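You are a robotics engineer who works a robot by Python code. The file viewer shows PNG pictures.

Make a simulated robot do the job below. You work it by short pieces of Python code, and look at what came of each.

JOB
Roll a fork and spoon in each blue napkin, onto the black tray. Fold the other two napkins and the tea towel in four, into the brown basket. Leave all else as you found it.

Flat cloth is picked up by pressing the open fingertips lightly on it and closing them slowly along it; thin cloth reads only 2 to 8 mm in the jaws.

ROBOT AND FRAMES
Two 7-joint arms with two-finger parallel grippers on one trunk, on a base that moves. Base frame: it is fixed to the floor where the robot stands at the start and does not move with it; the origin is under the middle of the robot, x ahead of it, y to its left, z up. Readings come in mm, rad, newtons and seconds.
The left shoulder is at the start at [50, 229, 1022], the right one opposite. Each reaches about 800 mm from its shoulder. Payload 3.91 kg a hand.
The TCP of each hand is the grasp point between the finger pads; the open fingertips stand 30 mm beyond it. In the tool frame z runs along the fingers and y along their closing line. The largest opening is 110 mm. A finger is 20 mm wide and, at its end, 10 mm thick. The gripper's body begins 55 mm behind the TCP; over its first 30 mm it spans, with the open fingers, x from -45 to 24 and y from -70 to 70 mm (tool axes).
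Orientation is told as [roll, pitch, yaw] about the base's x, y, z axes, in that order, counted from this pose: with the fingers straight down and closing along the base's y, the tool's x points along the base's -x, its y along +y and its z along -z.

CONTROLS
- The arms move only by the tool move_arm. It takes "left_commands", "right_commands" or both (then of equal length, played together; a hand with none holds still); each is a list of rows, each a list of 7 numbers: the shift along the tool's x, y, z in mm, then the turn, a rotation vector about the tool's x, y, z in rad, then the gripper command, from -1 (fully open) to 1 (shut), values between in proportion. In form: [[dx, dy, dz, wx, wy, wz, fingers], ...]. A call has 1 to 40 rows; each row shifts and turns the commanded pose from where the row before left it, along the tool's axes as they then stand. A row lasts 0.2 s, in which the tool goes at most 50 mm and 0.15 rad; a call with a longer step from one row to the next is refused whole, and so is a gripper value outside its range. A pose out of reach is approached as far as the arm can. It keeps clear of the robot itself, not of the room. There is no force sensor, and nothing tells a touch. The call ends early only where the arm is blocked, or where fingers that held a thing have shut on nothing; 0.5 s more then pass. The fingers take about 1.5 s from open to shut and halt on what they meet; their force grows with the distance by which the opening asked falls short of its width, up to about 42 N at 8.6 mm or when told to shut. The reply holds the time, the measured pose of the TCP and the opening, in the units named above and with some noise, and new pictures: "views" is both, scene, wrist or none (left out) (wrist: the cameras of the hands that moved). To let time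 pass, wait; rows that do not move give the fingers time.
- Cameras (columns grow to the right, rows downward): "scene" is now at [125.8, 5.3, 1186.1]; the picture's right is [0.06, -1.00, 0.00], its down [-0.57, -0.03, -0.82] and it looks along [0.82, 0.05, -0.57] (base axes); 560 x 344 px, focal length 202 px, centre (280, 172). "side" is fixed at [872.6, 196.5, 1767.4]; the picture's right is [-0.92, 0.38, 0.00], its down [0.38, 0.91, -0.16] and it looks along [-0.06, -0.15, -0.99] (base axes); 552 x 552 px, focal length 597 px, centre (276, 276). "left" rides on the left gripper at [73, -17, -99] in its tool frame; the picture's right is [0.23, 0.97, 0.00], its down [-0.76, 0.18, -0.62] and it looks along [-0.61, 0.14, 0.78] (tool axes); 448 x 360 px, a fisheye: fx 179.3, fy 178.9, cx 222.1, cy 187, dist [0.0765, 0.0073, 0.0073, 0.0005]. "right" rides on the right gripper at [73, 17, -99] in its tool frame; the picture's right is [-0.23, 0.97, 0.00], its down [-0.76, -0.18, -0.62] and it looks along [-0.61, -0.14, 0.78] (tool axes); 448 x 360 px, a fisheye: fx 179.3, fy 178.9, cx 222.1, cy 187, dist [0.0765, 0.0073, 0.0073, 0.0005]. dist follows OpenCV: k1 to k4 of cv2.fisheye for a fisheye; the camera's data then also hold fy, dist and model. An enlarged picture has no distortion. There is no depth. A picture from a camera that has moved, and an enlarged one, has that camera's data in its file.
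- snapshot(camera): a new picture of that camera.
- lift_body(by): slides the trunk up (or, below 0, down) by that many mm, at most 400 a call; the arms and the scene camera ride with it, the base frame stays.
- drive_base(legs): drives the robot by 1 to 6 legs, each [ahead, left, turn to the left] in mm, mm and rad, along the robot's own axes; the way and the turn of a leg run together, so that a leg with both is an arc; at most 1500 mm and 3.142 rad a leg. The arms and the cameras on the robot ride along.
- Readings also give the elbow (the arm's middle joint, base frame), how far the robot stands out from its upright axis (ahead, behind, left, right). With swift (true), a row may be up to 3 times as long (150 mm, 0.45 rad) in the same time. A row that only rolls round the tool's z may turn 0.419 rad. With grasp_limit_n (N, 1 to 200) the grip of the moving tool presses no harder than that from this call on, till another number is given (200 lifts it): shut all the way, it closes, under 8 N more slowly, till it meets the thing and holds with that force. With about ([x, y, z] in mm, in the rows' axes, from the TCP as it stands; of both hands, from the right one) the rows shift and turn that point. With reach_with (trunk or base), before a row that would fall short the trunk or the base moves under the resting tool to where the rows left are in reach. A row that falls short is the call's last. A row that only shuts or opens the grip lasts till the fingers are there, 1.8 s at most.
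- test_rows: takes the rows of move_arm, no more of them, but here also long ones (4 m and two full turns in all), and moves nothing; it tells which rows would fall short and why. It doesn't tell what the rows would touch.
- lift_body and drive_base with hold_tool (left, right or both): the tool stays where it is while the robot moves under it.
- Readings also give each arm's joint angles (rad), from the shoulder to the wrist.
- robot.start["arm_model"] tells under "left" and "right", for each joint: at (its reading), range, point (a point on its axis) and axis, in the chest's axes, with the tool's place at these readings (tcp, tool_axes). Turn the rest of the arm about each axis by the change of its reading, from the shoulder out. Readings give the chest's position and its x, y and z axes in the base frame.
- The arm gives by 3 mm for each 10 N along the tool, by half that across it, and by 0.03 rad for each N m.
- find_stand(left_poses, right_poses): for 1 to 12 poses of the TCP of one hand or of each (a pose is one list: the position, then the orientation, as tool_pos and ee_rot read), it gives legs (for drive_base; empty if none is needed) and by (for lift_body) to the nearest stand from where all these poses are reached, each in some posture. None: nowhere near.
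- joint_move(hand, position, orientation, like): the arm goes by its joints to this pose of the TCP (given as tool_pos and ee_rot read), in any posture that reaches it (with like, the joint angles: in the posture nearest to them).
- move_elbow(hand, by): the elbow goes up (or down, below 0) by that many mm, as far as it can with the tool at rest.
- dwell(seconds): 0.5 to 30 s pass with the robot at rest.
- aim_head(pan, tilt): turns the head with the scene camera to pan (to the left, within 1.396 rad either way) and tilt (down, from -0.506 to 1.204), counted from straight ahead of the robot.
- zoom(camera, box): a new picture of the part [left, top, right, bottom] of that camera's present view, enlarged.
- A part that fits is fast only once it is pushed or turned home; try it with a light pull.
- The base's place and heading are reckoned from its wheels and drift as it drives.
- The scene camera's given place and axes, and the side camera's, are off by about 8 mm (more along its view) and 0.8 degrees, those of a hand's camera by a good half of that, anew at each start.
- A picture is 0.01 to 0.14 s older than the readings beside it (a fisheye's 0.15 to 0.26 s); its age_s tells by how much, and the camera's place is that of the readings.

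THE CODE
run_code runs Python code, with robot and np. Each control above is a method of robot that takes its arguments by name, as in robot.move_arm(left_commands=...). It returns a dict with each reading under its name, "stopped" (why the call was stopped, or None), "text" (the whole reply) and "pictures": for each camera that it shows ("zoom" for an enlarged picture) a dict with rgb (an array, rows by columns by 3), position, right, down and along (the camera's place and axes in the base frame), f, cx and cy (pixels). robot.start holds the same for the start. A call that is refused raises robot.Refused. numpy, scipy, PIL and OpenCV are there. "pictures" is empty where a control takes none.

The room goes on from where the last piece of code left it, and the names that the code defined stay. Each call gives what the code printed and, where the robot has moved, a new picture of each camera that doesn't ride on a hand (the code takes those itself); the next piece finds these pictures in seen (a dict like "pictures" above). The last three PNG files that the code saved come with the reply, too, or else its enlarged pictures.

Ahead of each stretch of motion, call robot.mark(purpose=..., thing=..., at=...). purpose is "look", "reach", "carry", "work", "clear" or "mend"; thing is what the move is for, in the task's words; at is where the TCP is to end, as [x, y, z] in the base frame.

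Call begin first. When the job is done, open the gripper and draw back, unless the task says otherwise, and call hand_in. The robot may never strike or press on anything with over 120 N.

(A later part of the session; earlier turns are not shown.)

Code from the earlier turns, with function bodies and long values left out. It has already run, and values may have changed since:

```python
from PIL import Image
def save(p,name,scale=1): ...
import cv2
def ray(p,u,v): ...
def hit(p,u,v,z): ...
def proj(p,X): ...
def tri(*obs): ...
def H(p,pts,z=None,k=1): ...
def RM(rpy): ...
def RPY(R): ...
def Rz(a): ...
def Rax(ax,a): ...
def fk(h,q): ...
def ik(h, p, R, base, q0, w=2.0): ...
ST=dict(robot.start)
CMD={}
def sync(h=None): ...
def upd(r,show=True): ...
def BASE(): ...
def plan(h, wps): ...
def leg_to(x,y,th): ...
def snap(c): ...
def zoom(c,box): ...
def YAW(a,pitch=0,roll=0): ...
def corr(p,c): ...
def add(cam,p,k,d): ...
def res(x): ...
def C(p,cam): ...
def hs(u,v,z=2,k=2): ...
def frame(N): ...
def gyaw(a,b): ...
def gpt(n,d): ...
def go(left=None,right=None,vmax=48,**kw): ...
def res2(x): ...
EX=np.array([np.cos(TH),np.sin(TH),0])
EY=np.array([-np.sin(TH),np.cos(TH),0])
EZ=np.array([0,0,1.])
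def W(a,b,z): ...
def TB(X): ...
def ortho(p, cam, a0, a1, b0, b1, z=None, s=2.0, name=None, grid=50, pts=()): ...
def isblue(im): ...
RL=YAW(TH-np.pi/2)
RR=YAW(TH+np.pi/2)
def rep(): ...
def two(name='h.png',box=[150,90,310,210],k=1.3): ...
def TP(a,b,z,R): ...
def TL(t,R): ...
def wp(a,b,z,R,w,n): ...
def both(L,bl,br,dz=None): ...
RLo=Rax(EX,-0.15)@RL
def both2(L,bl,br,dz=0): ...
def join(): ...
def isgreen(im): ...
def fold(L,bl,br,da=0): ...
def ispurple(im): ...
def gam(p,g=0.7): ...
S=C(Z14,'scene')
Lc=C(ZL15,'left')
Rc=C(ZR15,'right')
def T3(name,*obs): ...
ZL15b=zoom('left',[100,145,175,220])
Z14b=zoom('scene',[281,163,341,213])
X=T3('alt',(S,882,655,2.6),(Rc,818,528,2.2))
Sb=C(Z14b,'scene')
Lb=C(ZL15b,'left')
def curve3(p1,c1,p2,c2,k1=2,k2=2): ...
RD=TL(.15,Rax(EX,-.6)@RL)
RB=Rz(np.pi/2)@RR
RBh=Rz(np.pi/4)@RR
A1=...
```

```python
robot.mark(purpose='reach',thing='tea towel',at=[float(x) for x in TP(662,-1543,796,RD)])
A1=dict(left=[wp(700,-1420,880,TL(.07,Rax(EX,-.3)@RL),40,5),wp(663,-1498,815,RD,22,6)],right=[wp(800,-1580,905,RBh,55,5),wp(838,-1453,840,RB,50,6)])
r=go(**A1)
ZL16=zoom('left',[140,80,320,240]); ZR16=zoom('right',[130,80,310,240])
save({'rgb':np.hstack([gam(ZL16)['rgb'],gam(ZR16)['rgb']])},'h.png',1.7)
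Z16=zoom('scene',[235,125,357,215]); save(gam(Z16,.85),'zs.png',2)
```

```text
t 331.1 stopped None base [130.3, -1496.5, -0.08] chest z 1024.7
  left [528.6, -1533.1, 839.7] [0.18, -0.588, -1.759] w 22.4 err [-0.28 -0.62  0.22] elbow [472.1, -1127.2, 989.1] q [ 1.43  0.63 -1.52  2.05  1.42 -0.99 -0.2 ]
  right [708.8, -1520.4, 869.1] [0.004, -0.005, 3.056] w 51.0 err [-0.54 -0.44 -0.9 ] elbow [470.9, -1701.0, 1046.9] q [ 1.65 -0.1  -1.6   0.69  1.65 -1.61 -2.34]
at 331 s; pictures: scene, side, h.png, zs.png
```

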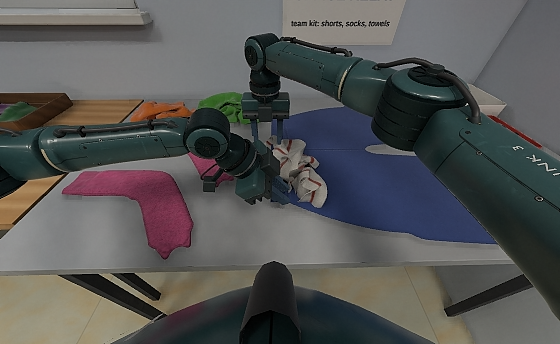

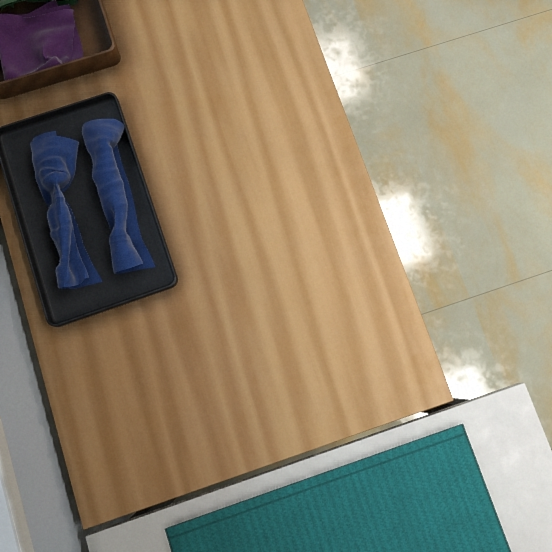

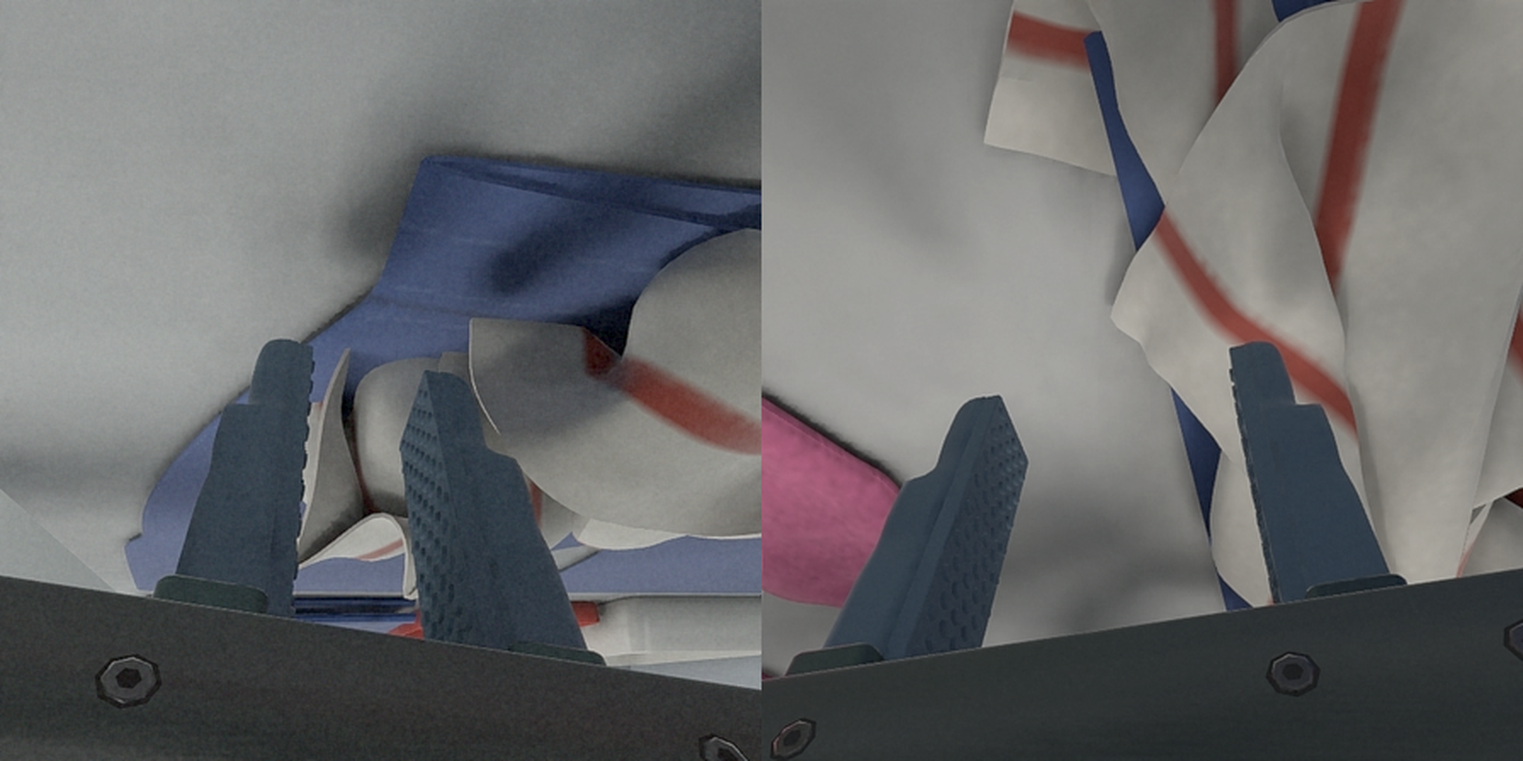

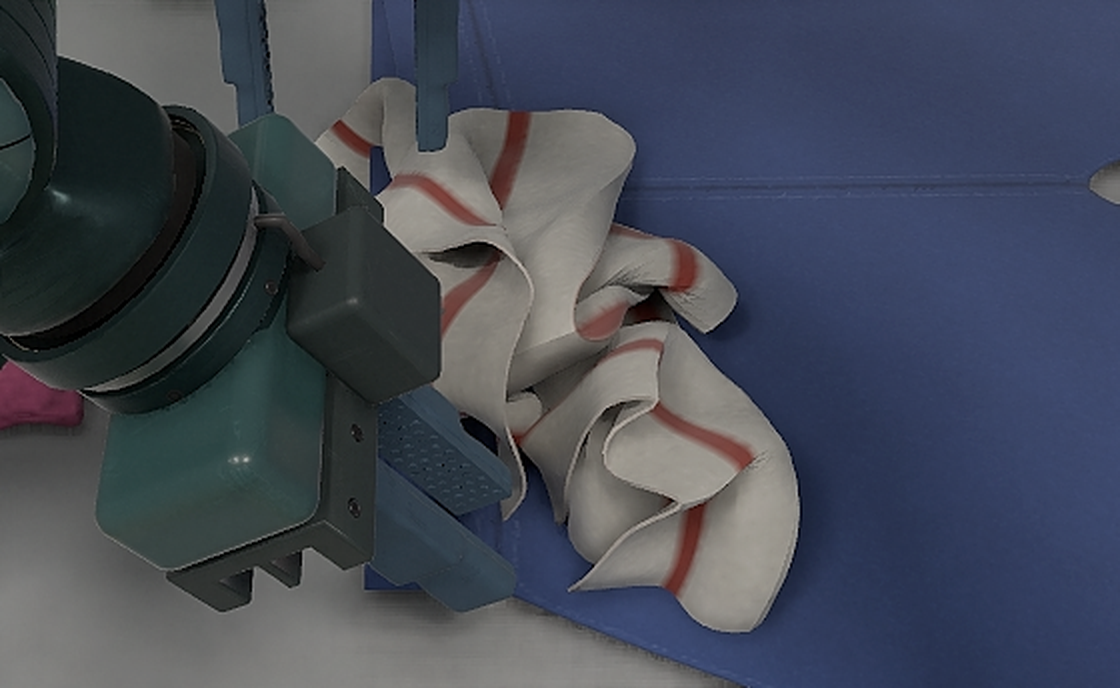

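```python
L16=C(ZL16,'left');R16=C(ZR16,'right')
T3('D',(Sb,370,538,2),(Lb,445,291,2),(L16,348,350,1.7))
T3('D',(Sb,370,538,2),(L16,348,350,1.7))
T3('kink',(Sb,572,380,2),(L16,298,567,1.7))
T3('E',(S,442,314,2.6),(Lc,527,323,2.2),(R16,1112-761.6,317,1.7))
T3('A',(S,385,217,2.6),(Lc,770,284,2.2),(R16,985-761.6,143,1.7))
print(TB(hit(R16,(1112-761.6)/1.7,317/1.7,786)),TB(hit(R16,(985-761.6)/1.7,143/1.7,784)))
# where would fingers land
def fingers(h,p,R,w,img,k):
    out=[]
    for s in(-1,1):
        q=[p+R@np.array([x,s*(w/2+y),30]) for x,y in((-10,0),(10,0),(10,10),(-10,10))]
        out.append(np.round(proj(img,q)*k).astype(np.int32))
    return out
a=cv2.resize(gam(ZL16)['rgb'].astype(np.uint8),None,fx=1.7,fy=1.7);b=cv2.resize(gam(ZR16)['rgb'].astype(np.uint8),None,fx=1.7,fy=1.7)
cv2.polylines(a,fingers('left',TP(662,-1543,796,RD),RD,20,L16,1.7),True,(255,255,0),2);cv2.polylines(a,fingers('left',*CMD['left'],22,L16,1.7),True,(0,255,0),1)
cv2.polylines(b,fingers('right',TP(838,-1453,783,RB),RB,50,R16,1.7),True,(255,255,0),2);cv2.polylines(b,fingers('right',TP(838,-1453,808,RB),RB,50,R16,1.7),True,(255,0,255),1);cv2.polylines(b,fingers('right',*CMD['right'],51,R16,1.7),True,(0,255,0),1)
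Image.fromarray(np.hstack([a,b])).save('h.png')
```

```text
D [  667.1 -1525.    786.9] [1.1, 1.7, 1.1]
D [  666.7 -1525.6   787.8] [0.5, 0.5]
kink [  655.5 -1552.6   842.1] [0.1, 0.1]
E [  836.5 -1448.9   784.3] [1.7, 2.1, 1.6]
A [  887.6 -1428.6   781.7] [1.7, 2.1, 1.4]
[  838.15 -1450.51   786.  ] [  888.7  -1430.37   784.  ]
at 331 s; pictures: h.png
```

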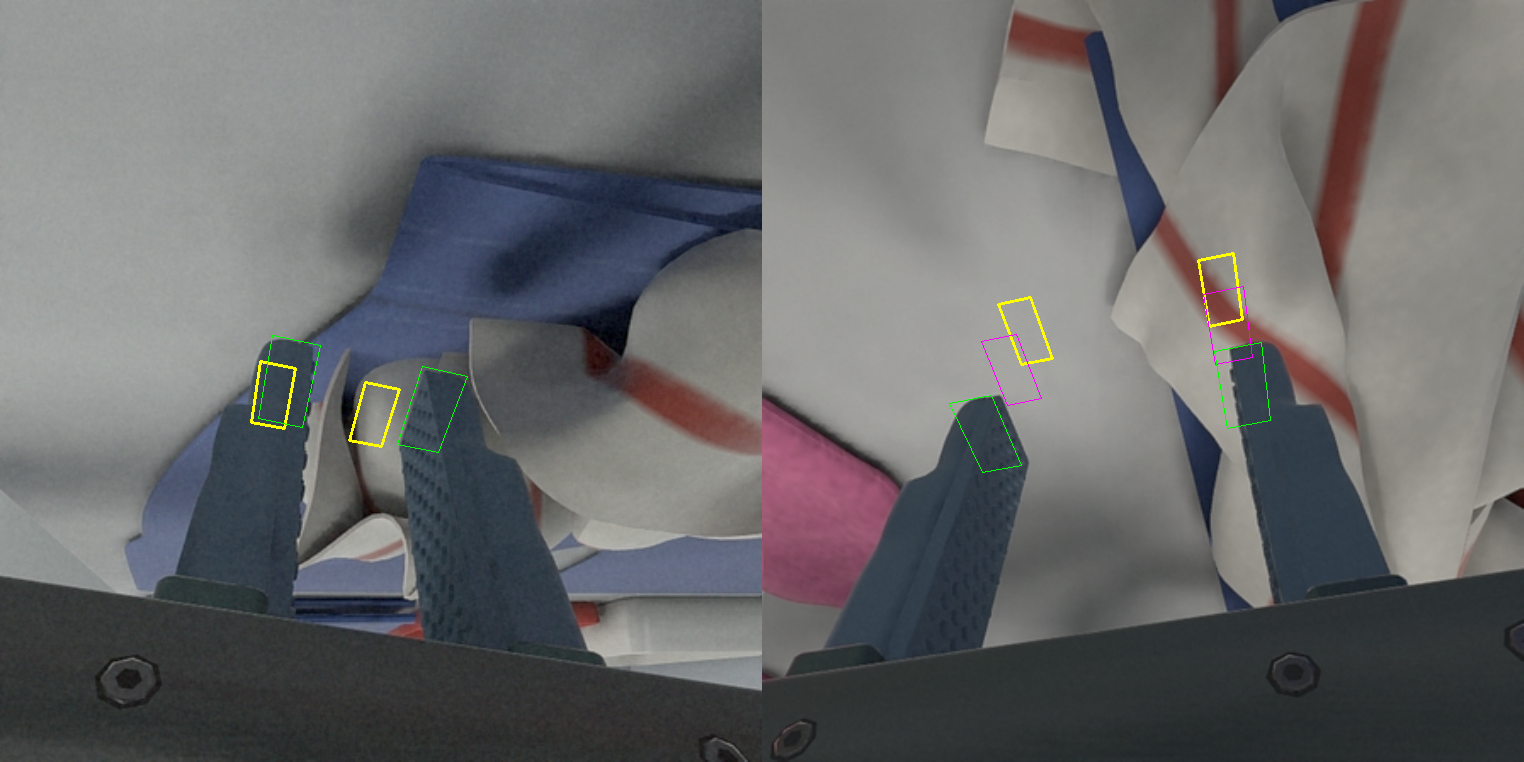

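```python
r=go(left=[wp(665,-1520,803,RD,22,3),wp(665,-1543,796,RD,22,3)],right=[wp(839,-1451,800,RB,46,3),wp(839,-1451,780,RB,46,3)])
ZL17=zoom('left',[150,100,300,230]); ZR17=zoom('right',[140,100,290,230])
save({'rgb':np.hstack([gam(ZL17)['rgb'],gam(ZR17)['rgb']])},'h.png',1.7)
Z17=zoom('scene',[235,125,357,215]); save(gam(Z17,.85),'zs.png',2)
```

```text
t 333.2 stopped None base [130.3, -1496.5, -0.08] chest z 1024.0
  left [526.7, -1577.5, 820.2] [0.182, -0.59, -1.759] w 22.4 err [-0.29 -0.01 -0.28] elbow [489.0, -1169.8, 979.1] q [ 1.41  0.48 -1.56  1.96  1.34 -0.96 -0.13]
  right [709.9, -1518.3, 815.5] [0.009, 0.002, 3.054] w 46.9 err [-0.61 -0.24  5.5 ] elbow [471.0, -1697.9, 1021.9] q [ 1.57 -0.12 -1.67  0.68  1.64 -1.51 -2.34]
at 333 s; pictures: scene, side, h.png, zs.png
```

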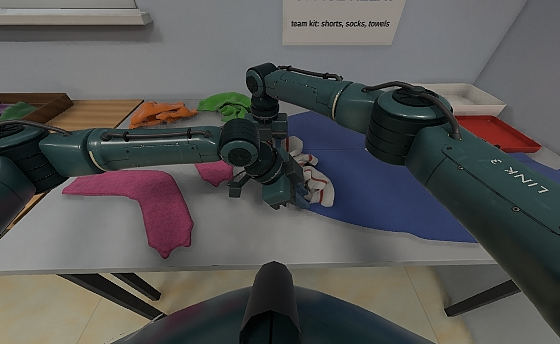

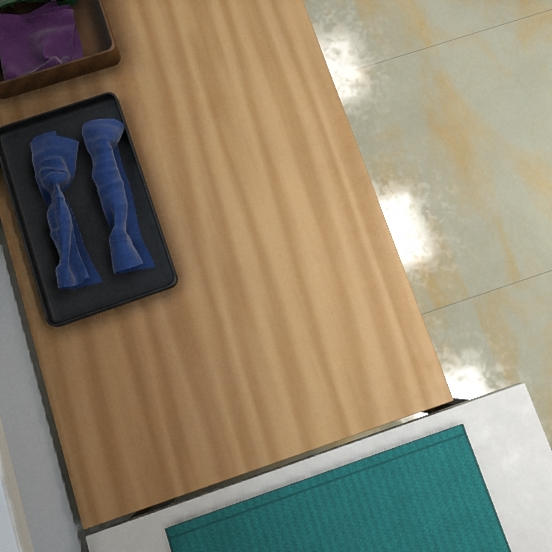

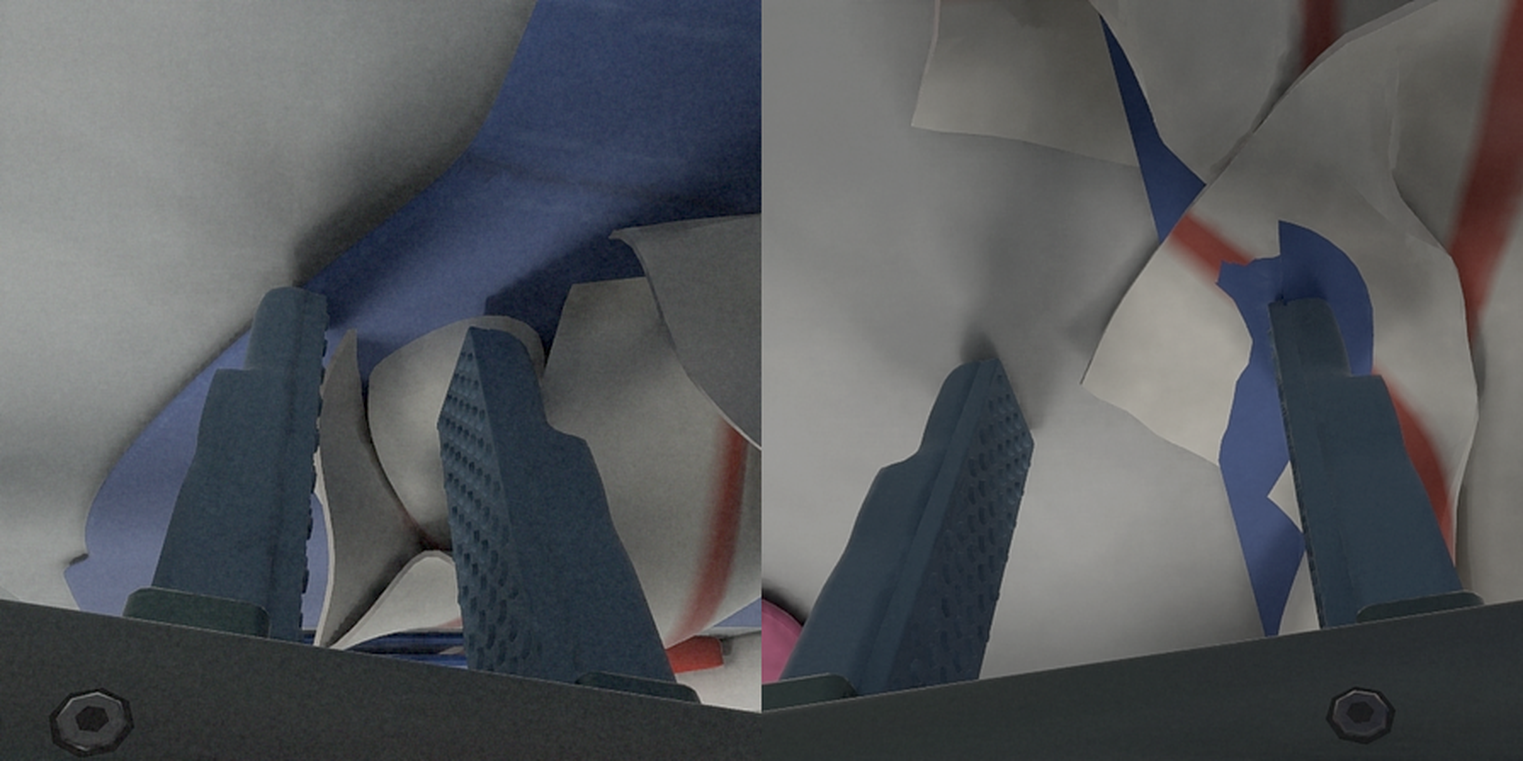

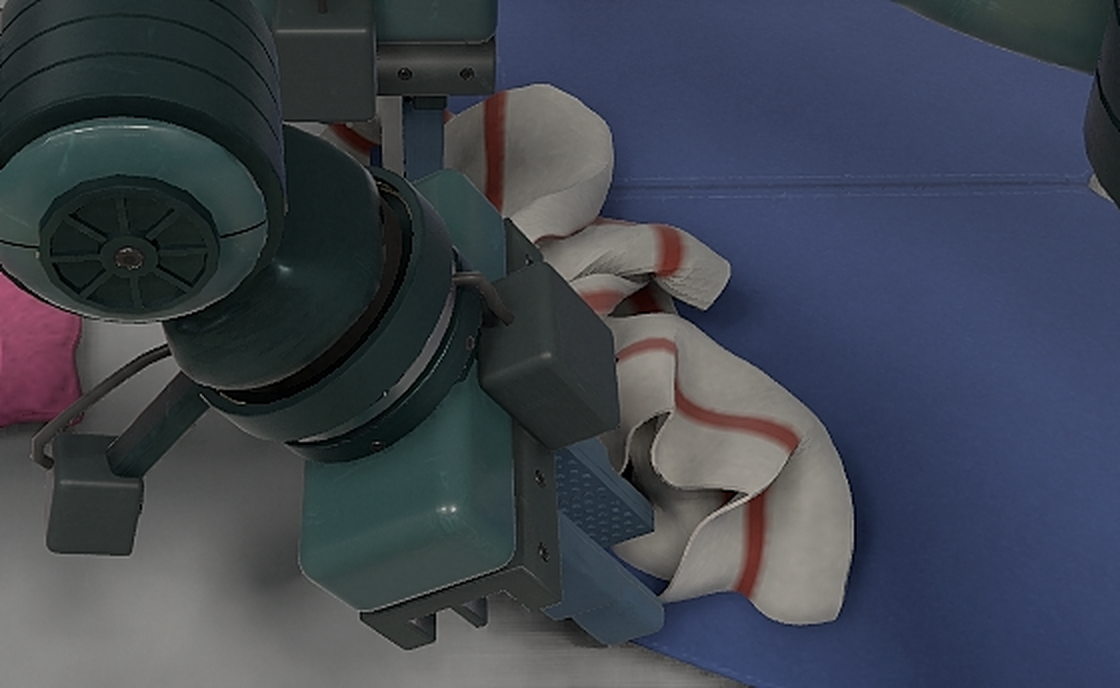

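```python
L17=C(ZL17,'left');R17=C(ZR17,'right');S17=C(Z17,'scene')
T3('D',(S17,662,598,2),(L17,354,328,1.7))
T3('kink',(S17,757,493,2),(L17,320,648,1.7))
print(curve3(S17,[(662,598),(680,565),(700,528),(725,508),(757,493)],L17,[(354,328),(335,360),(323,400),(320,450),(328,510),(330,560),(324,610),(320,648)],2,1.7))
for n,(u,v) in dict(stripe=(745,597),e=(770,618),bulgeL=(615,545),bulge=(668,580)).items(): print(n,np.round(TB(hit(S17,u/2,v/2,785)),1))
for z in(785,790,795,800): print(z,np.round(TB(hit(R17,(1082-761.6)/1.7,383/1.7,z)),1),np.round(TB(hit(R17,(1178-761.6)/1.7,228/1.7,z)),1),np.round(TB(hit(R17,(1220-761.6)/1.7,465/1.7,z)),1))
```

```text
D [  662.9 -1553.7   785.5] [2.4, 2.4]
kink [  657.7 -1574.2   841.6] [1.2, 1.2]
[[  654.9 -1551.8   799.9     0. ]
 [  655.5 -1555.5   814.6     0. ]
 [  656.4 -1559.5   830.      0. ]
 [  655.9 -1565.3   839.1     0. ]
 [  657.7 -1574.2   841.6     1.2]]
stripe [  666.7 -1580.1   785. ]
e [  658.7 -1586.5   785. ]
bulgeL [  687.2 -1541.9   785. ]
bulge [  673.2 -1557.1   785. ]
785 [  840.1 -1442.3   785. ] [  864.4 -1465.7   785. ] [  816.4 -1463.4   785. ]
790 [  842.9 -1443.6   790. ] [  866.2 -1466.1   790. ] [  820.  -1463.9   790. ]
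795 [  845.7 -1444.9   795. ] [  868.  -1466.5   795. ] [  823.7 -1464.4   795. ]
800 [  848.4 -1446.2   800. ] [  869.8 -1466.9   800. ] [  827.4 -1465.    800. ]
at 333 s; pictures: none, as the robot has not moved
```

```python
r=go(left=[wp(657.5,-1545,801,RD,17,2),wp(657,-1568,802,RD,17,4)],right=[wp(839,-1452,784,RB,42,2),wp(839,-1457,784,RB,18,4)])
ZL17=zoom('left',[150,100,300,230]); ZR17=zoom('right',[140,100,290,230])
save({'rgb':np.hstack([gam(ZL17)['rgb'],gam(ZR17)['rgb']])},'h.png',1.7)
Z17=zoom('scene',[235,125,357,215]); save(gam(Z17,.85),'zs.png',2)
```

```text
t 334.8 stopped None base [130.3, -1496.5, -0.08] chest z 1023.8
  left [517.8, -1601.6, 826.5] [0.182, -0.59, -1.759] w 16.3 err [0.94 0.1  0.02] elbow [495.8, -1193.2, 980.9] q [ 1.42  0.4  -1.55  1.94  1.31 -0.98 -0.06]
  right [710.2, -1523.1, 815.9] [0.002, -0.002, 3.056] w 17.3 err [0.21 0.94 1.9 ] elbow [472.1, -1704.9, 1022.1] q [ 1.57 -0.09 -1.66  0.7   1.64 -1.51 -2.34]
at 335 s; pictures: scene, side, h.png, zs.png
```

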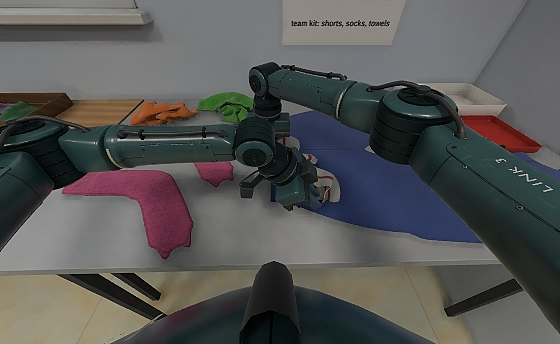

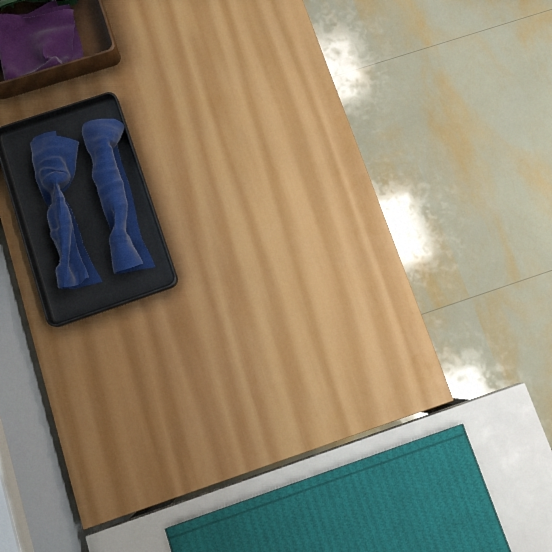

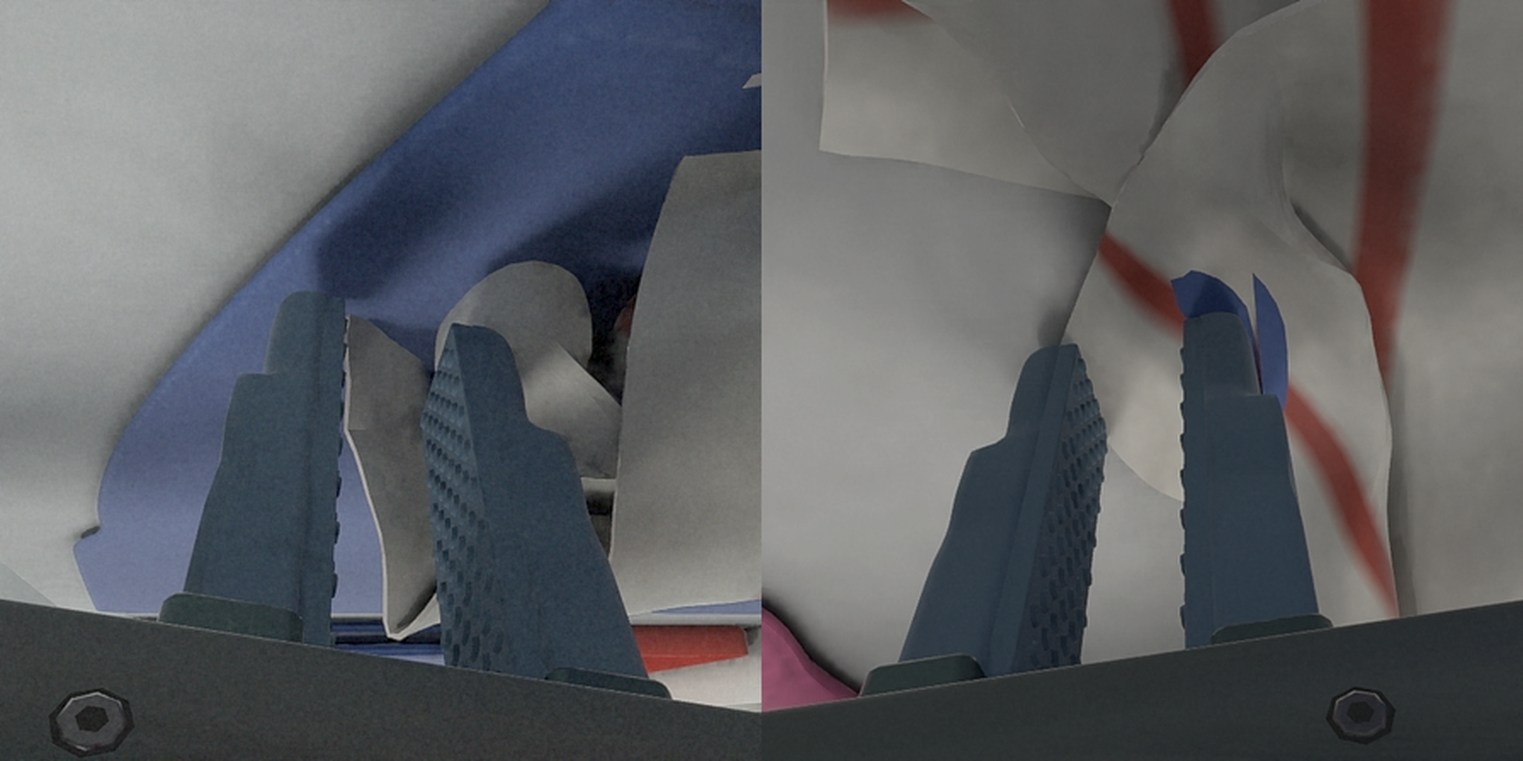

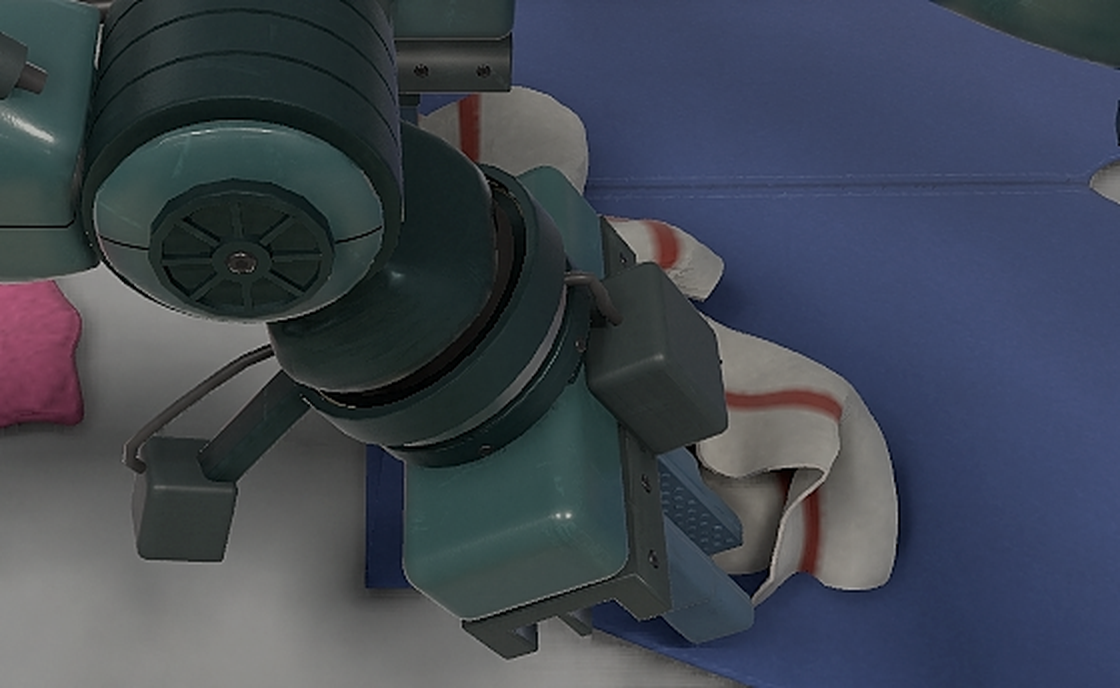

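```python
L17=C(ZL17,'left');R17=C(ZR17,'right');S17=C(Z17,'scene')
T3('D',(S17,752,606,2),(L17,348,316,1.7))
T3('kink',(S17,825,470,2),(L17,400,640,1.7))
print(curve3(S17,[(752,606),(772,570),(778,530),(795,503),(825,472)],L17,[(348,316),(346,370),(346,430),(365,480),(382,540),(385,600),(388,633),(400,640)],2,1.7))
for n,(u,v) in dict(stripe=(808,572),e=(835,588),bulge=(750,572)).items(): print(n,np.round(TB(hit(S17,u/2,v/2,785)),1))
for n,(u,v) in dict(A=(820,150),Ahem=(1112,205),stripe=(1100,250),e1=(1063,345),hem1=(1110,455),hem2=(1180,500)).items(): print(n,np.round(TB(hit(R17,(u-761.6)/1.7,v/1.7,784)),1))
a=zoom('left',[120,110,330,260]); save(gam(a),'zl.png',2)
b=zoom('scene',[290,155,345,210]); save(gam(b,.85),'zs.png',2)
```

```text
D [  655.9 -1579.1   789.6] [3.3, 3.3]
kink [  664.3 -1593.2   846.1] [0.2, 0.2]
[[  652.7 -1577.9   799.1     0. ]
 [  654.7 -1581.9   813.5     0. ]
 [  658.6 -1582.2   826.7     0. ]
 [  660.2 -1585.7   836.4     0.1]
 [  663.6 -1593.2   845.7     0. ]]
stripe [  676.5 -1601.    785. ]
e [  670.3 -1608.2   785. ]
bulge [  676.5 -1582.9   785. ]
A [  887.8 -1419.3   784. ]
Ahem [  870.2 -1460.8   784. ]
stripe [  863.5 -1456.9   784. ]
e1 [  847.9 -1445.6   784. ]
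hem1 [  822.7 -1447.3   784. ]
hem2 [  808.5 -1458.4   784. ]
at 335 s; pictures: zl.png, zs.png
```

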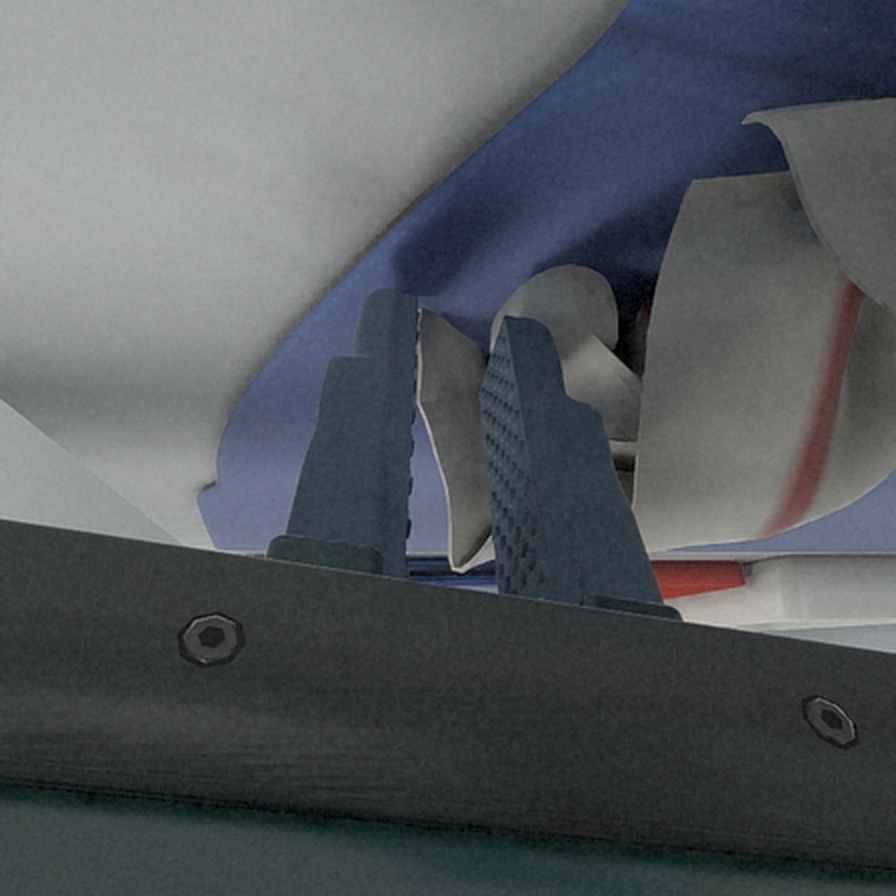

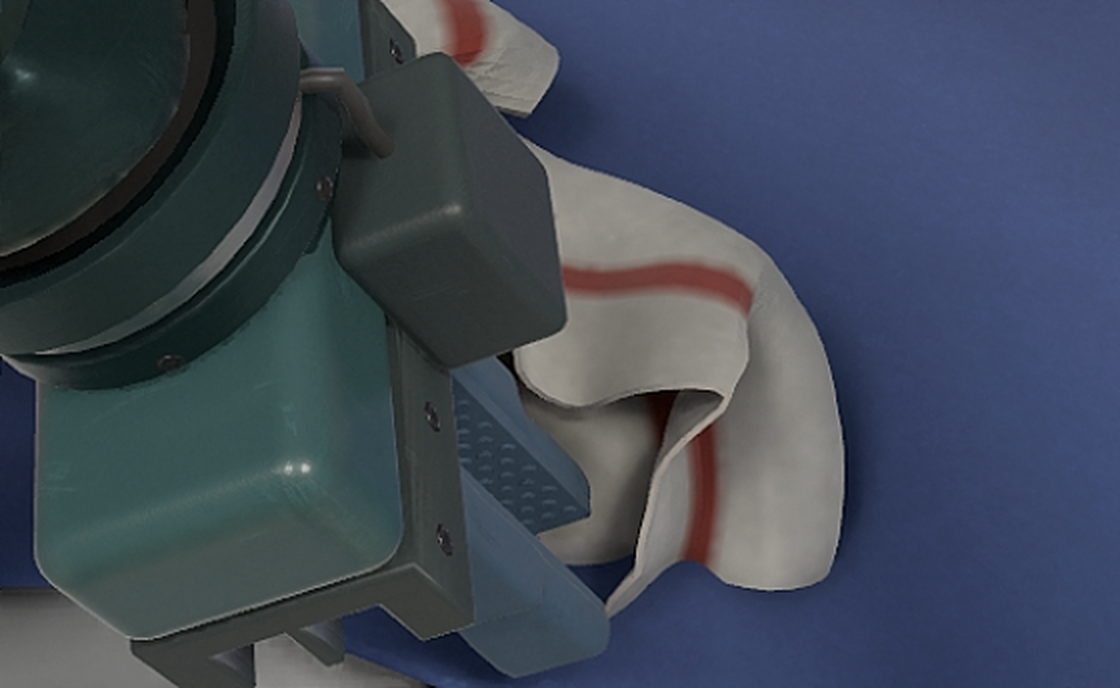

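```python
RD2=Rz(np.radians(40))@Rax(EX,-.9)@RL
robot.mark(purpose='mend',thing='tea towel',at=[float(x) for x in TP(659,-1593,812,RD2)])
A1=dict(left=[wp(648,-1562,812,RD,15,2),wp(641,-1572,818,RD2,15,6)],right=[wp(837,-1453,784,RB,22,2),wp(836,-1424,784,RB,44,6)])
r=go(**A1)
ZL17=zoom('left',[150,100,300,230]); ZR17=zoom('right',[140,100,290,230])
save({'rgb':np.hstack([gam(ZL17)['rgb'],gam(ZR17)['rgb']])},'h.png',1.7)
Z17=zoom('scene',[290,155,345,210]); save(gam(Z17,.85),'zs.png',2)
```

```text
t 337.0 stopped None base [130.3, -1496.5, -0.08] chest z 1024.0
  left [490.8, -1601.8, 836.4] [-0.002, -0.905, -0.955] w 16.3 err [ 1.5   0.46 -0.25] elbow [474.9, -1191.0, 906.9] q [ 1.15  0.4  -1.47  2.25  0.49 -1.2   0.99]
  right [709.3, -1492.3, 815.6] [0.011, 0.003, 3.054] w 44.2 err [-0.55 -1.4   1.6 ] elbow [466.2, -1667.0, 1020.1] q [ 1.56 -0.22 -1.66  0.56  1.63 -1.52 -2.36]
at 337 s; pictures: scene, side, h.png, zs.png
```

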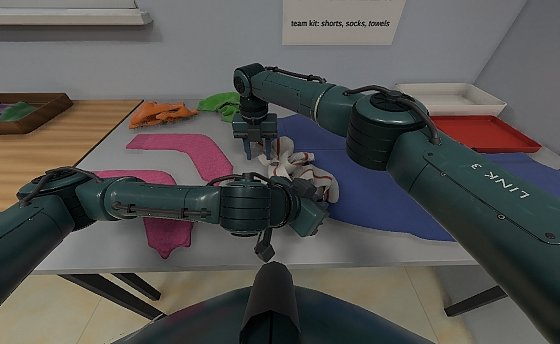

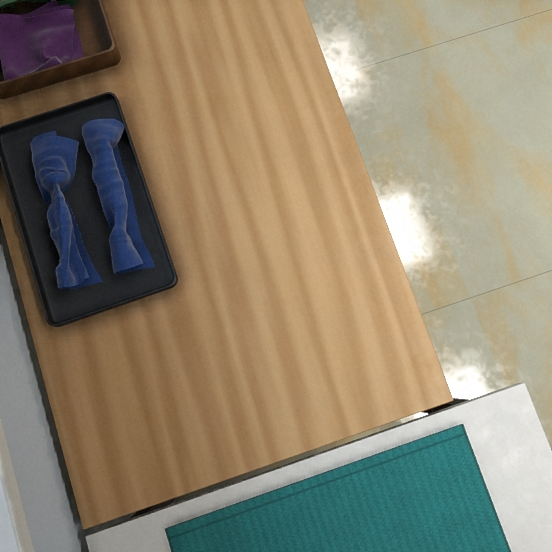

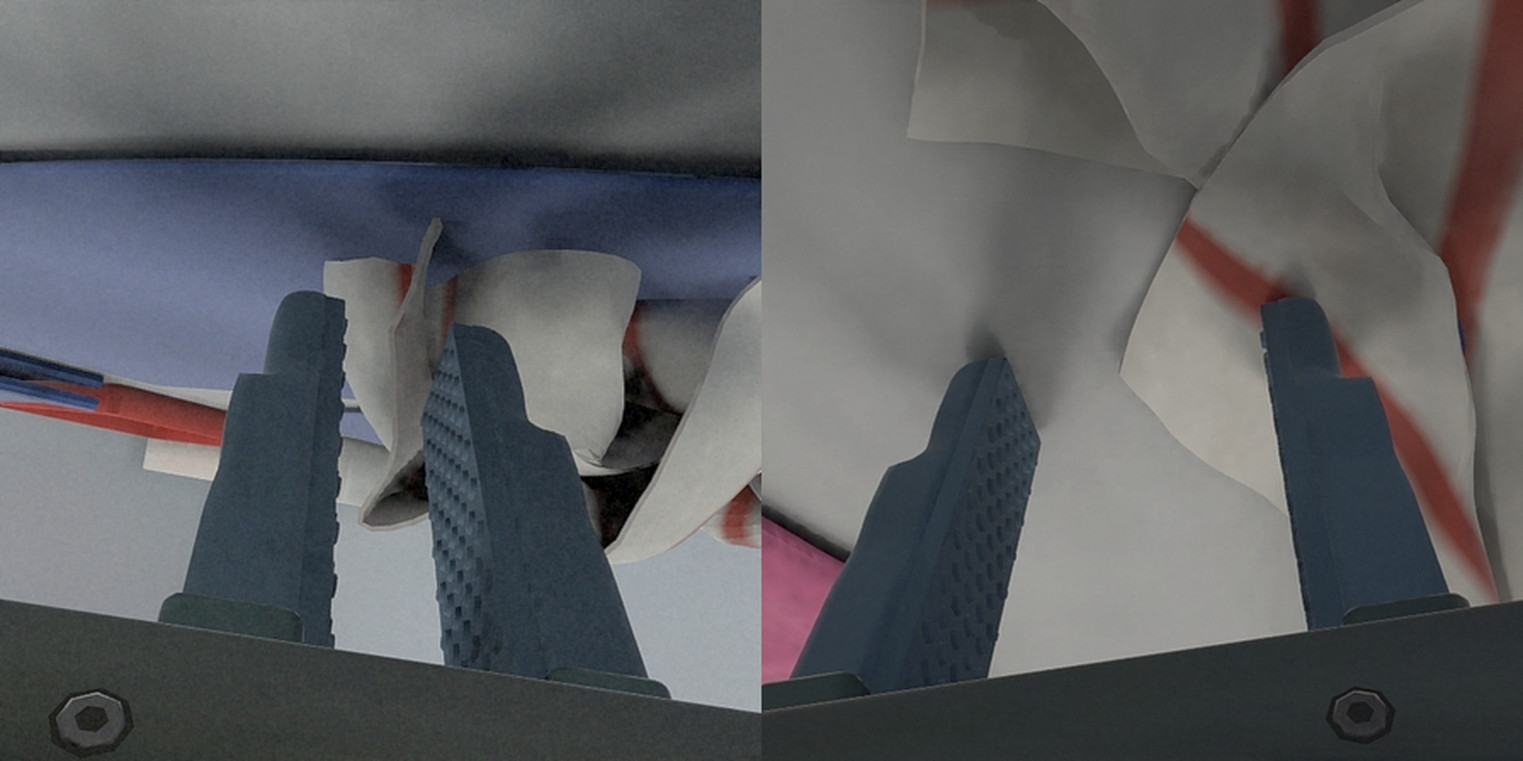

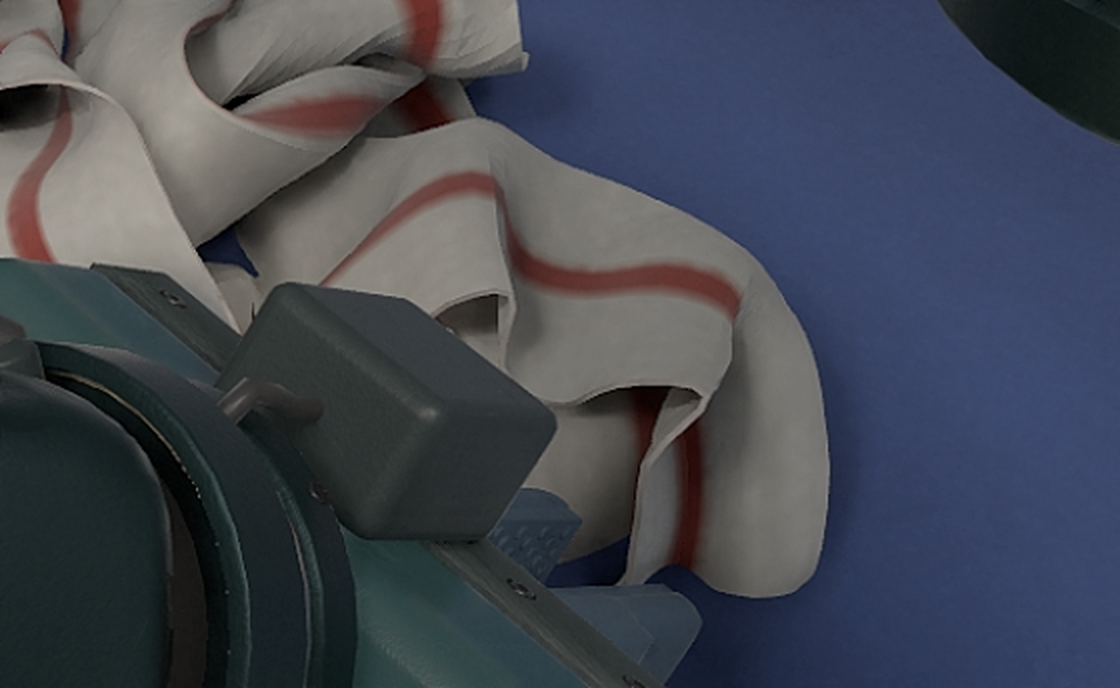

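```python
L17=C(ZL17,'left');R17=C(ZR17,'right');S17=C(Z17,'scene')
T3('kink',(S17,703,408,2),(L17,362,522,1.7))
E3=curve3(S17,[(620,582),(632,540),(638,500),(641,468),(665,440),(703,408)],L17,[(437,218),(425,245),(412,280),(395,322),(392,400),(391,450),(383,490),(362,520)],2,1.7);print(E3)
p,R=CMD['left'];tip=p+30*R[:,2]
for e in E3: print(np.round(R.T@(W(*e[:3])-tip),1))
for n,(u,v) in dict(stripe=(683,567),bulge=(590,553),bulge2=(560,565)).items(): X=hit(S17,u/2,v/2,786);print(n,np.round(TB(X),1),np.round(R.T@(X-tip),1))
for n,(u,v) in dict(A=(908,138),tip=(1120,372),stripe=(1182,225),hem=(1285,515)).items(): print(n,np.round(TB(hit(R17,(u-761.6)/1.7,v/1.7,786)),1))
print(np.round(R.T@np.array([EX,EY,EZ]).T,2))
```

```text
kink [  661.4 -1588.5   846.4] [0.8, 0.8]
[[  651.7 -1578.9   810.5     0. ]
 [  655.1 -1580.4   818.1     0. ]
 [  657.1 -1580.5   826.5     0. ]
 [  657.6 -1579.9   834.3     0. ]
 [  663.3 -1584.9   835.1     0. ]
 [  673.8 -1593.9   831.7     0. ]]
[-1.7  3.8 14.2]
[-9.7  5.4 12.1]
[-17.1   6.9   7.9]
[-23.2   7.6   3. ]
[-28.4   8.8   8.3]
[-34.3  11.   21.1]
stripe [  674.3 -1597.9   786. ] [-0.6  8.8 52.2]
bulge [  677.7 -1580.8   786. ] [ 6.2 22.4 43.6]
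bulge2 [  674.8 -1574.7   786. ] [10.3 24.2 38.5]
A [  883.7 -1403.5   786. ]
tip [  838.4 -1424.    786. ]
stripe [  862.1 -1440.6   786. ]
hem [  798.6 -1448.3   786. ]
[[-0.4   0.48 -0.78]
 [ 0.77  0.64  0.  ]
 [ 0.5  -0.6  -0.62]]
at 337 s; pictures: none, as the robot has not moved
```

```python
RBp=Rax(EX,-.018)@RB
robot.mark(purpose='reach',thing='tea towel',at=[float(x) for x in TP(659,-1588,810,RD2)])
A1=dict(left=[wp(646,-1573,816,RD2,15,2),wp(659,-1588.5,810,RD2,15,9)],right=[wp(836,-1425,779.5,RBp,44,2),wp(836,-1428,779.5,RBp,0,9)])
r=go(**A1)
ZL17=zoom('left',[150,100,300,230]); ZR17=zoom('right',[140,100,290,230])
save({'rgb':np.hstack([gam(ZL17)['rgb'],gam(ZR17)['rgb']])},'h.png',1.7)
Z17=zoom('scene',[290,155,345,210]); save(gam(Z17,.85),'zs.png',2)
```

```text
t 339.8 stopped None base [130.3, -1496.5, -0.08] chest z 1023.5
  left [505.7, -1619.9, 828.0] [0.0, -0.906, -0.958] w 16.3 err [-0.11  0.35 -0.65] elbow [479.1, -1204.9, 908.0] q [ 1.17  0.36 -1.49  2.15  0.49 -1.15  0.98]
  right [709.4, -1495.0, 815.3] [0.028, 0.005, 3.051] w 2.4 err [-0.15 -0.65  5.8 ] elbow [466.1, -1665.2, 1018.9] q [ 1.56 -0.22 -1.66  0.55  1.62 -1.53 -2.36]
at 340 s; pictures: scene, side, h.png, zs.png
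```

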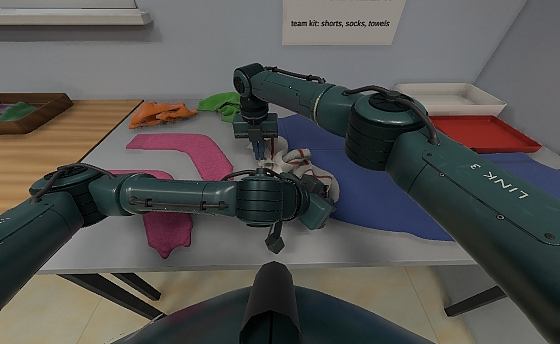

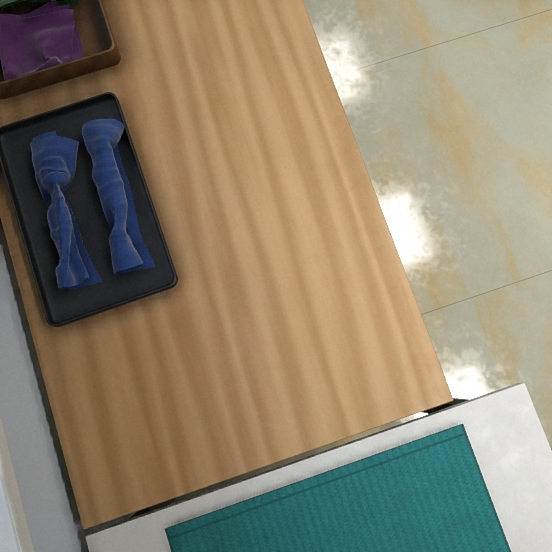

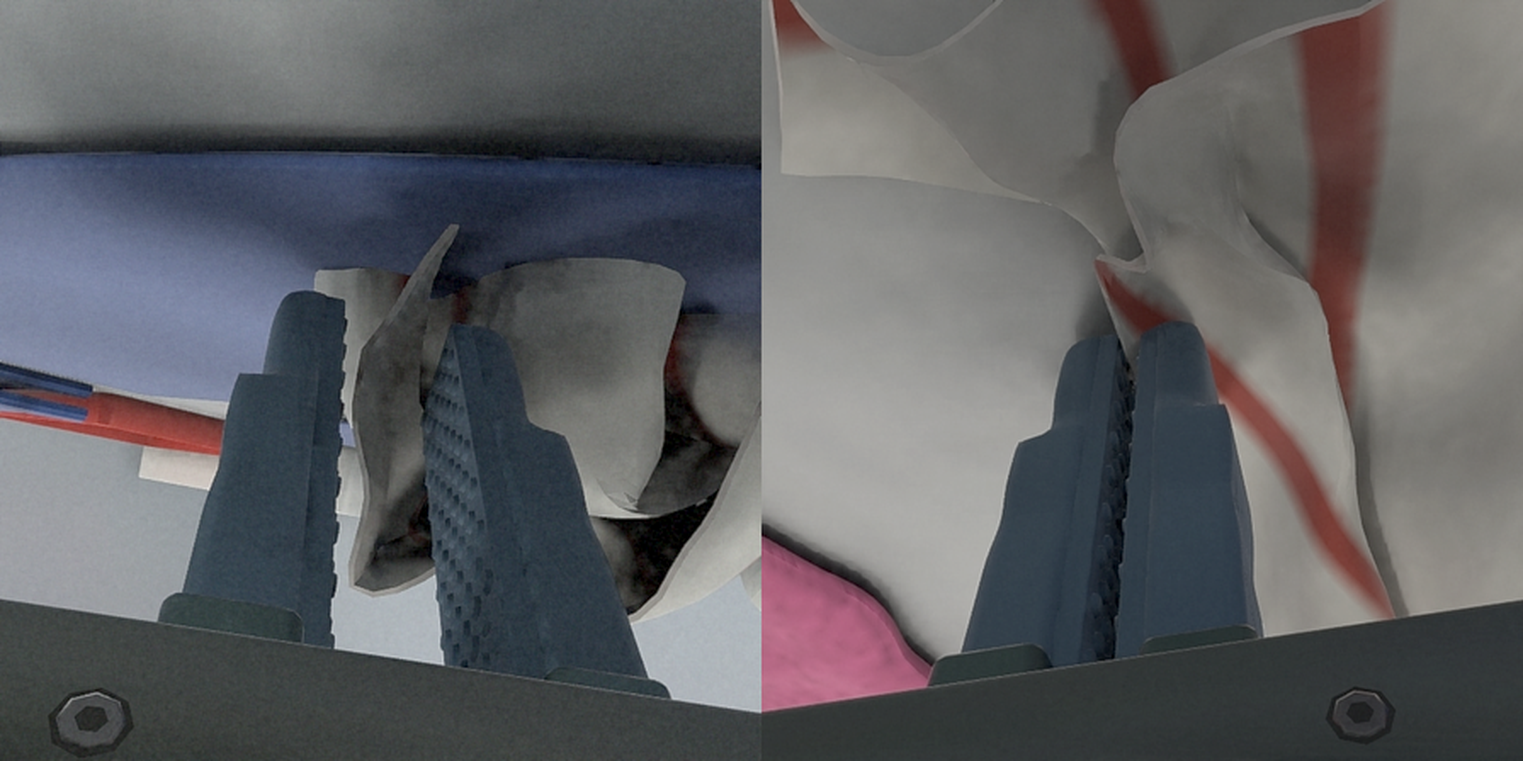

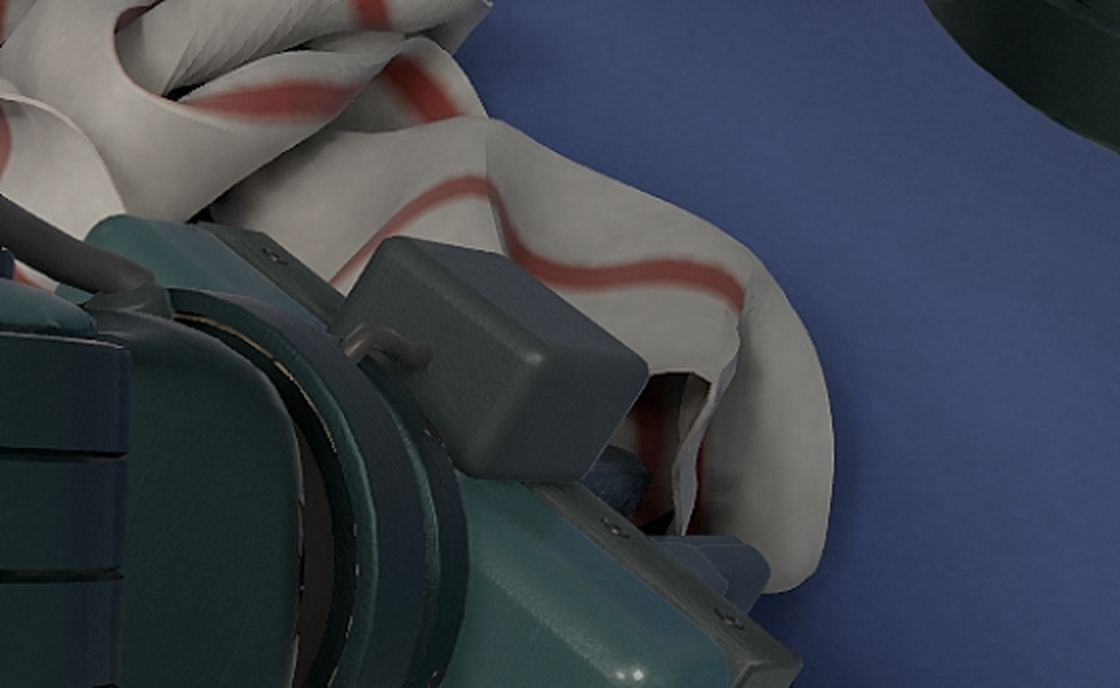

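```python
L17p=L17
L17=C(ZL17,'left');S17=C(Z17,'scene')
p,R=CMD['left'];tip=np.array(ST['left_tool_pos'])+30*R[:,2]
k=T3('kink',(S17,712,383,2),(L17,352,586,1.7));print(np.round(R.T@(W(*k)-tip),1))
E3=curve3(S17,[(682,535),(680,500),(679,470),(695,430)],L17,[(455,226),(420,270),(395,310),(362,350),(356,400),(355,440),(368,490),(358,540),(352,585)],2,1.7);print(E3)
for e in E3: print(np.round(R.T@(W(*e[:3])-tip),1))
for z in(785,788,792): X=hit(L17,455/1.7,226/1.7,z);print(np.round(TB(X),1),np.round(R.T@(X-tip),1))
a=zoom('left',[180,120,250,210]); save(gam(a,.6),'zl.png',2)
```

```text
kink [  663.2 -1590.7   849.2] [0.1, 0.1]
[-34.1   1.7 -21.1]
[[  654.9 -1589.1   818.9     0. ]
 [  656.3 -1587.7   826.9     0. ]
 [  659.  -1587.2   831.6     0. ]
 [  660.7 -1588.9   840.1     0. ]]
[-6.3 -3.6 -7.4]
[-12.5  -1.7 -12.5]
[-17.    0.7 -14.3]
[-25.2   0.9 -17.7]
[  664.1 -1582.2   785. ] [19.8  7.8 14.2]
[  657.4 -1576.8   788. ] [22.7  6.2  5.7]
[  648.6 -1569.5   792. ] [26.6  4.1 -5.6]
at 340 s; pictures: zl.png
```

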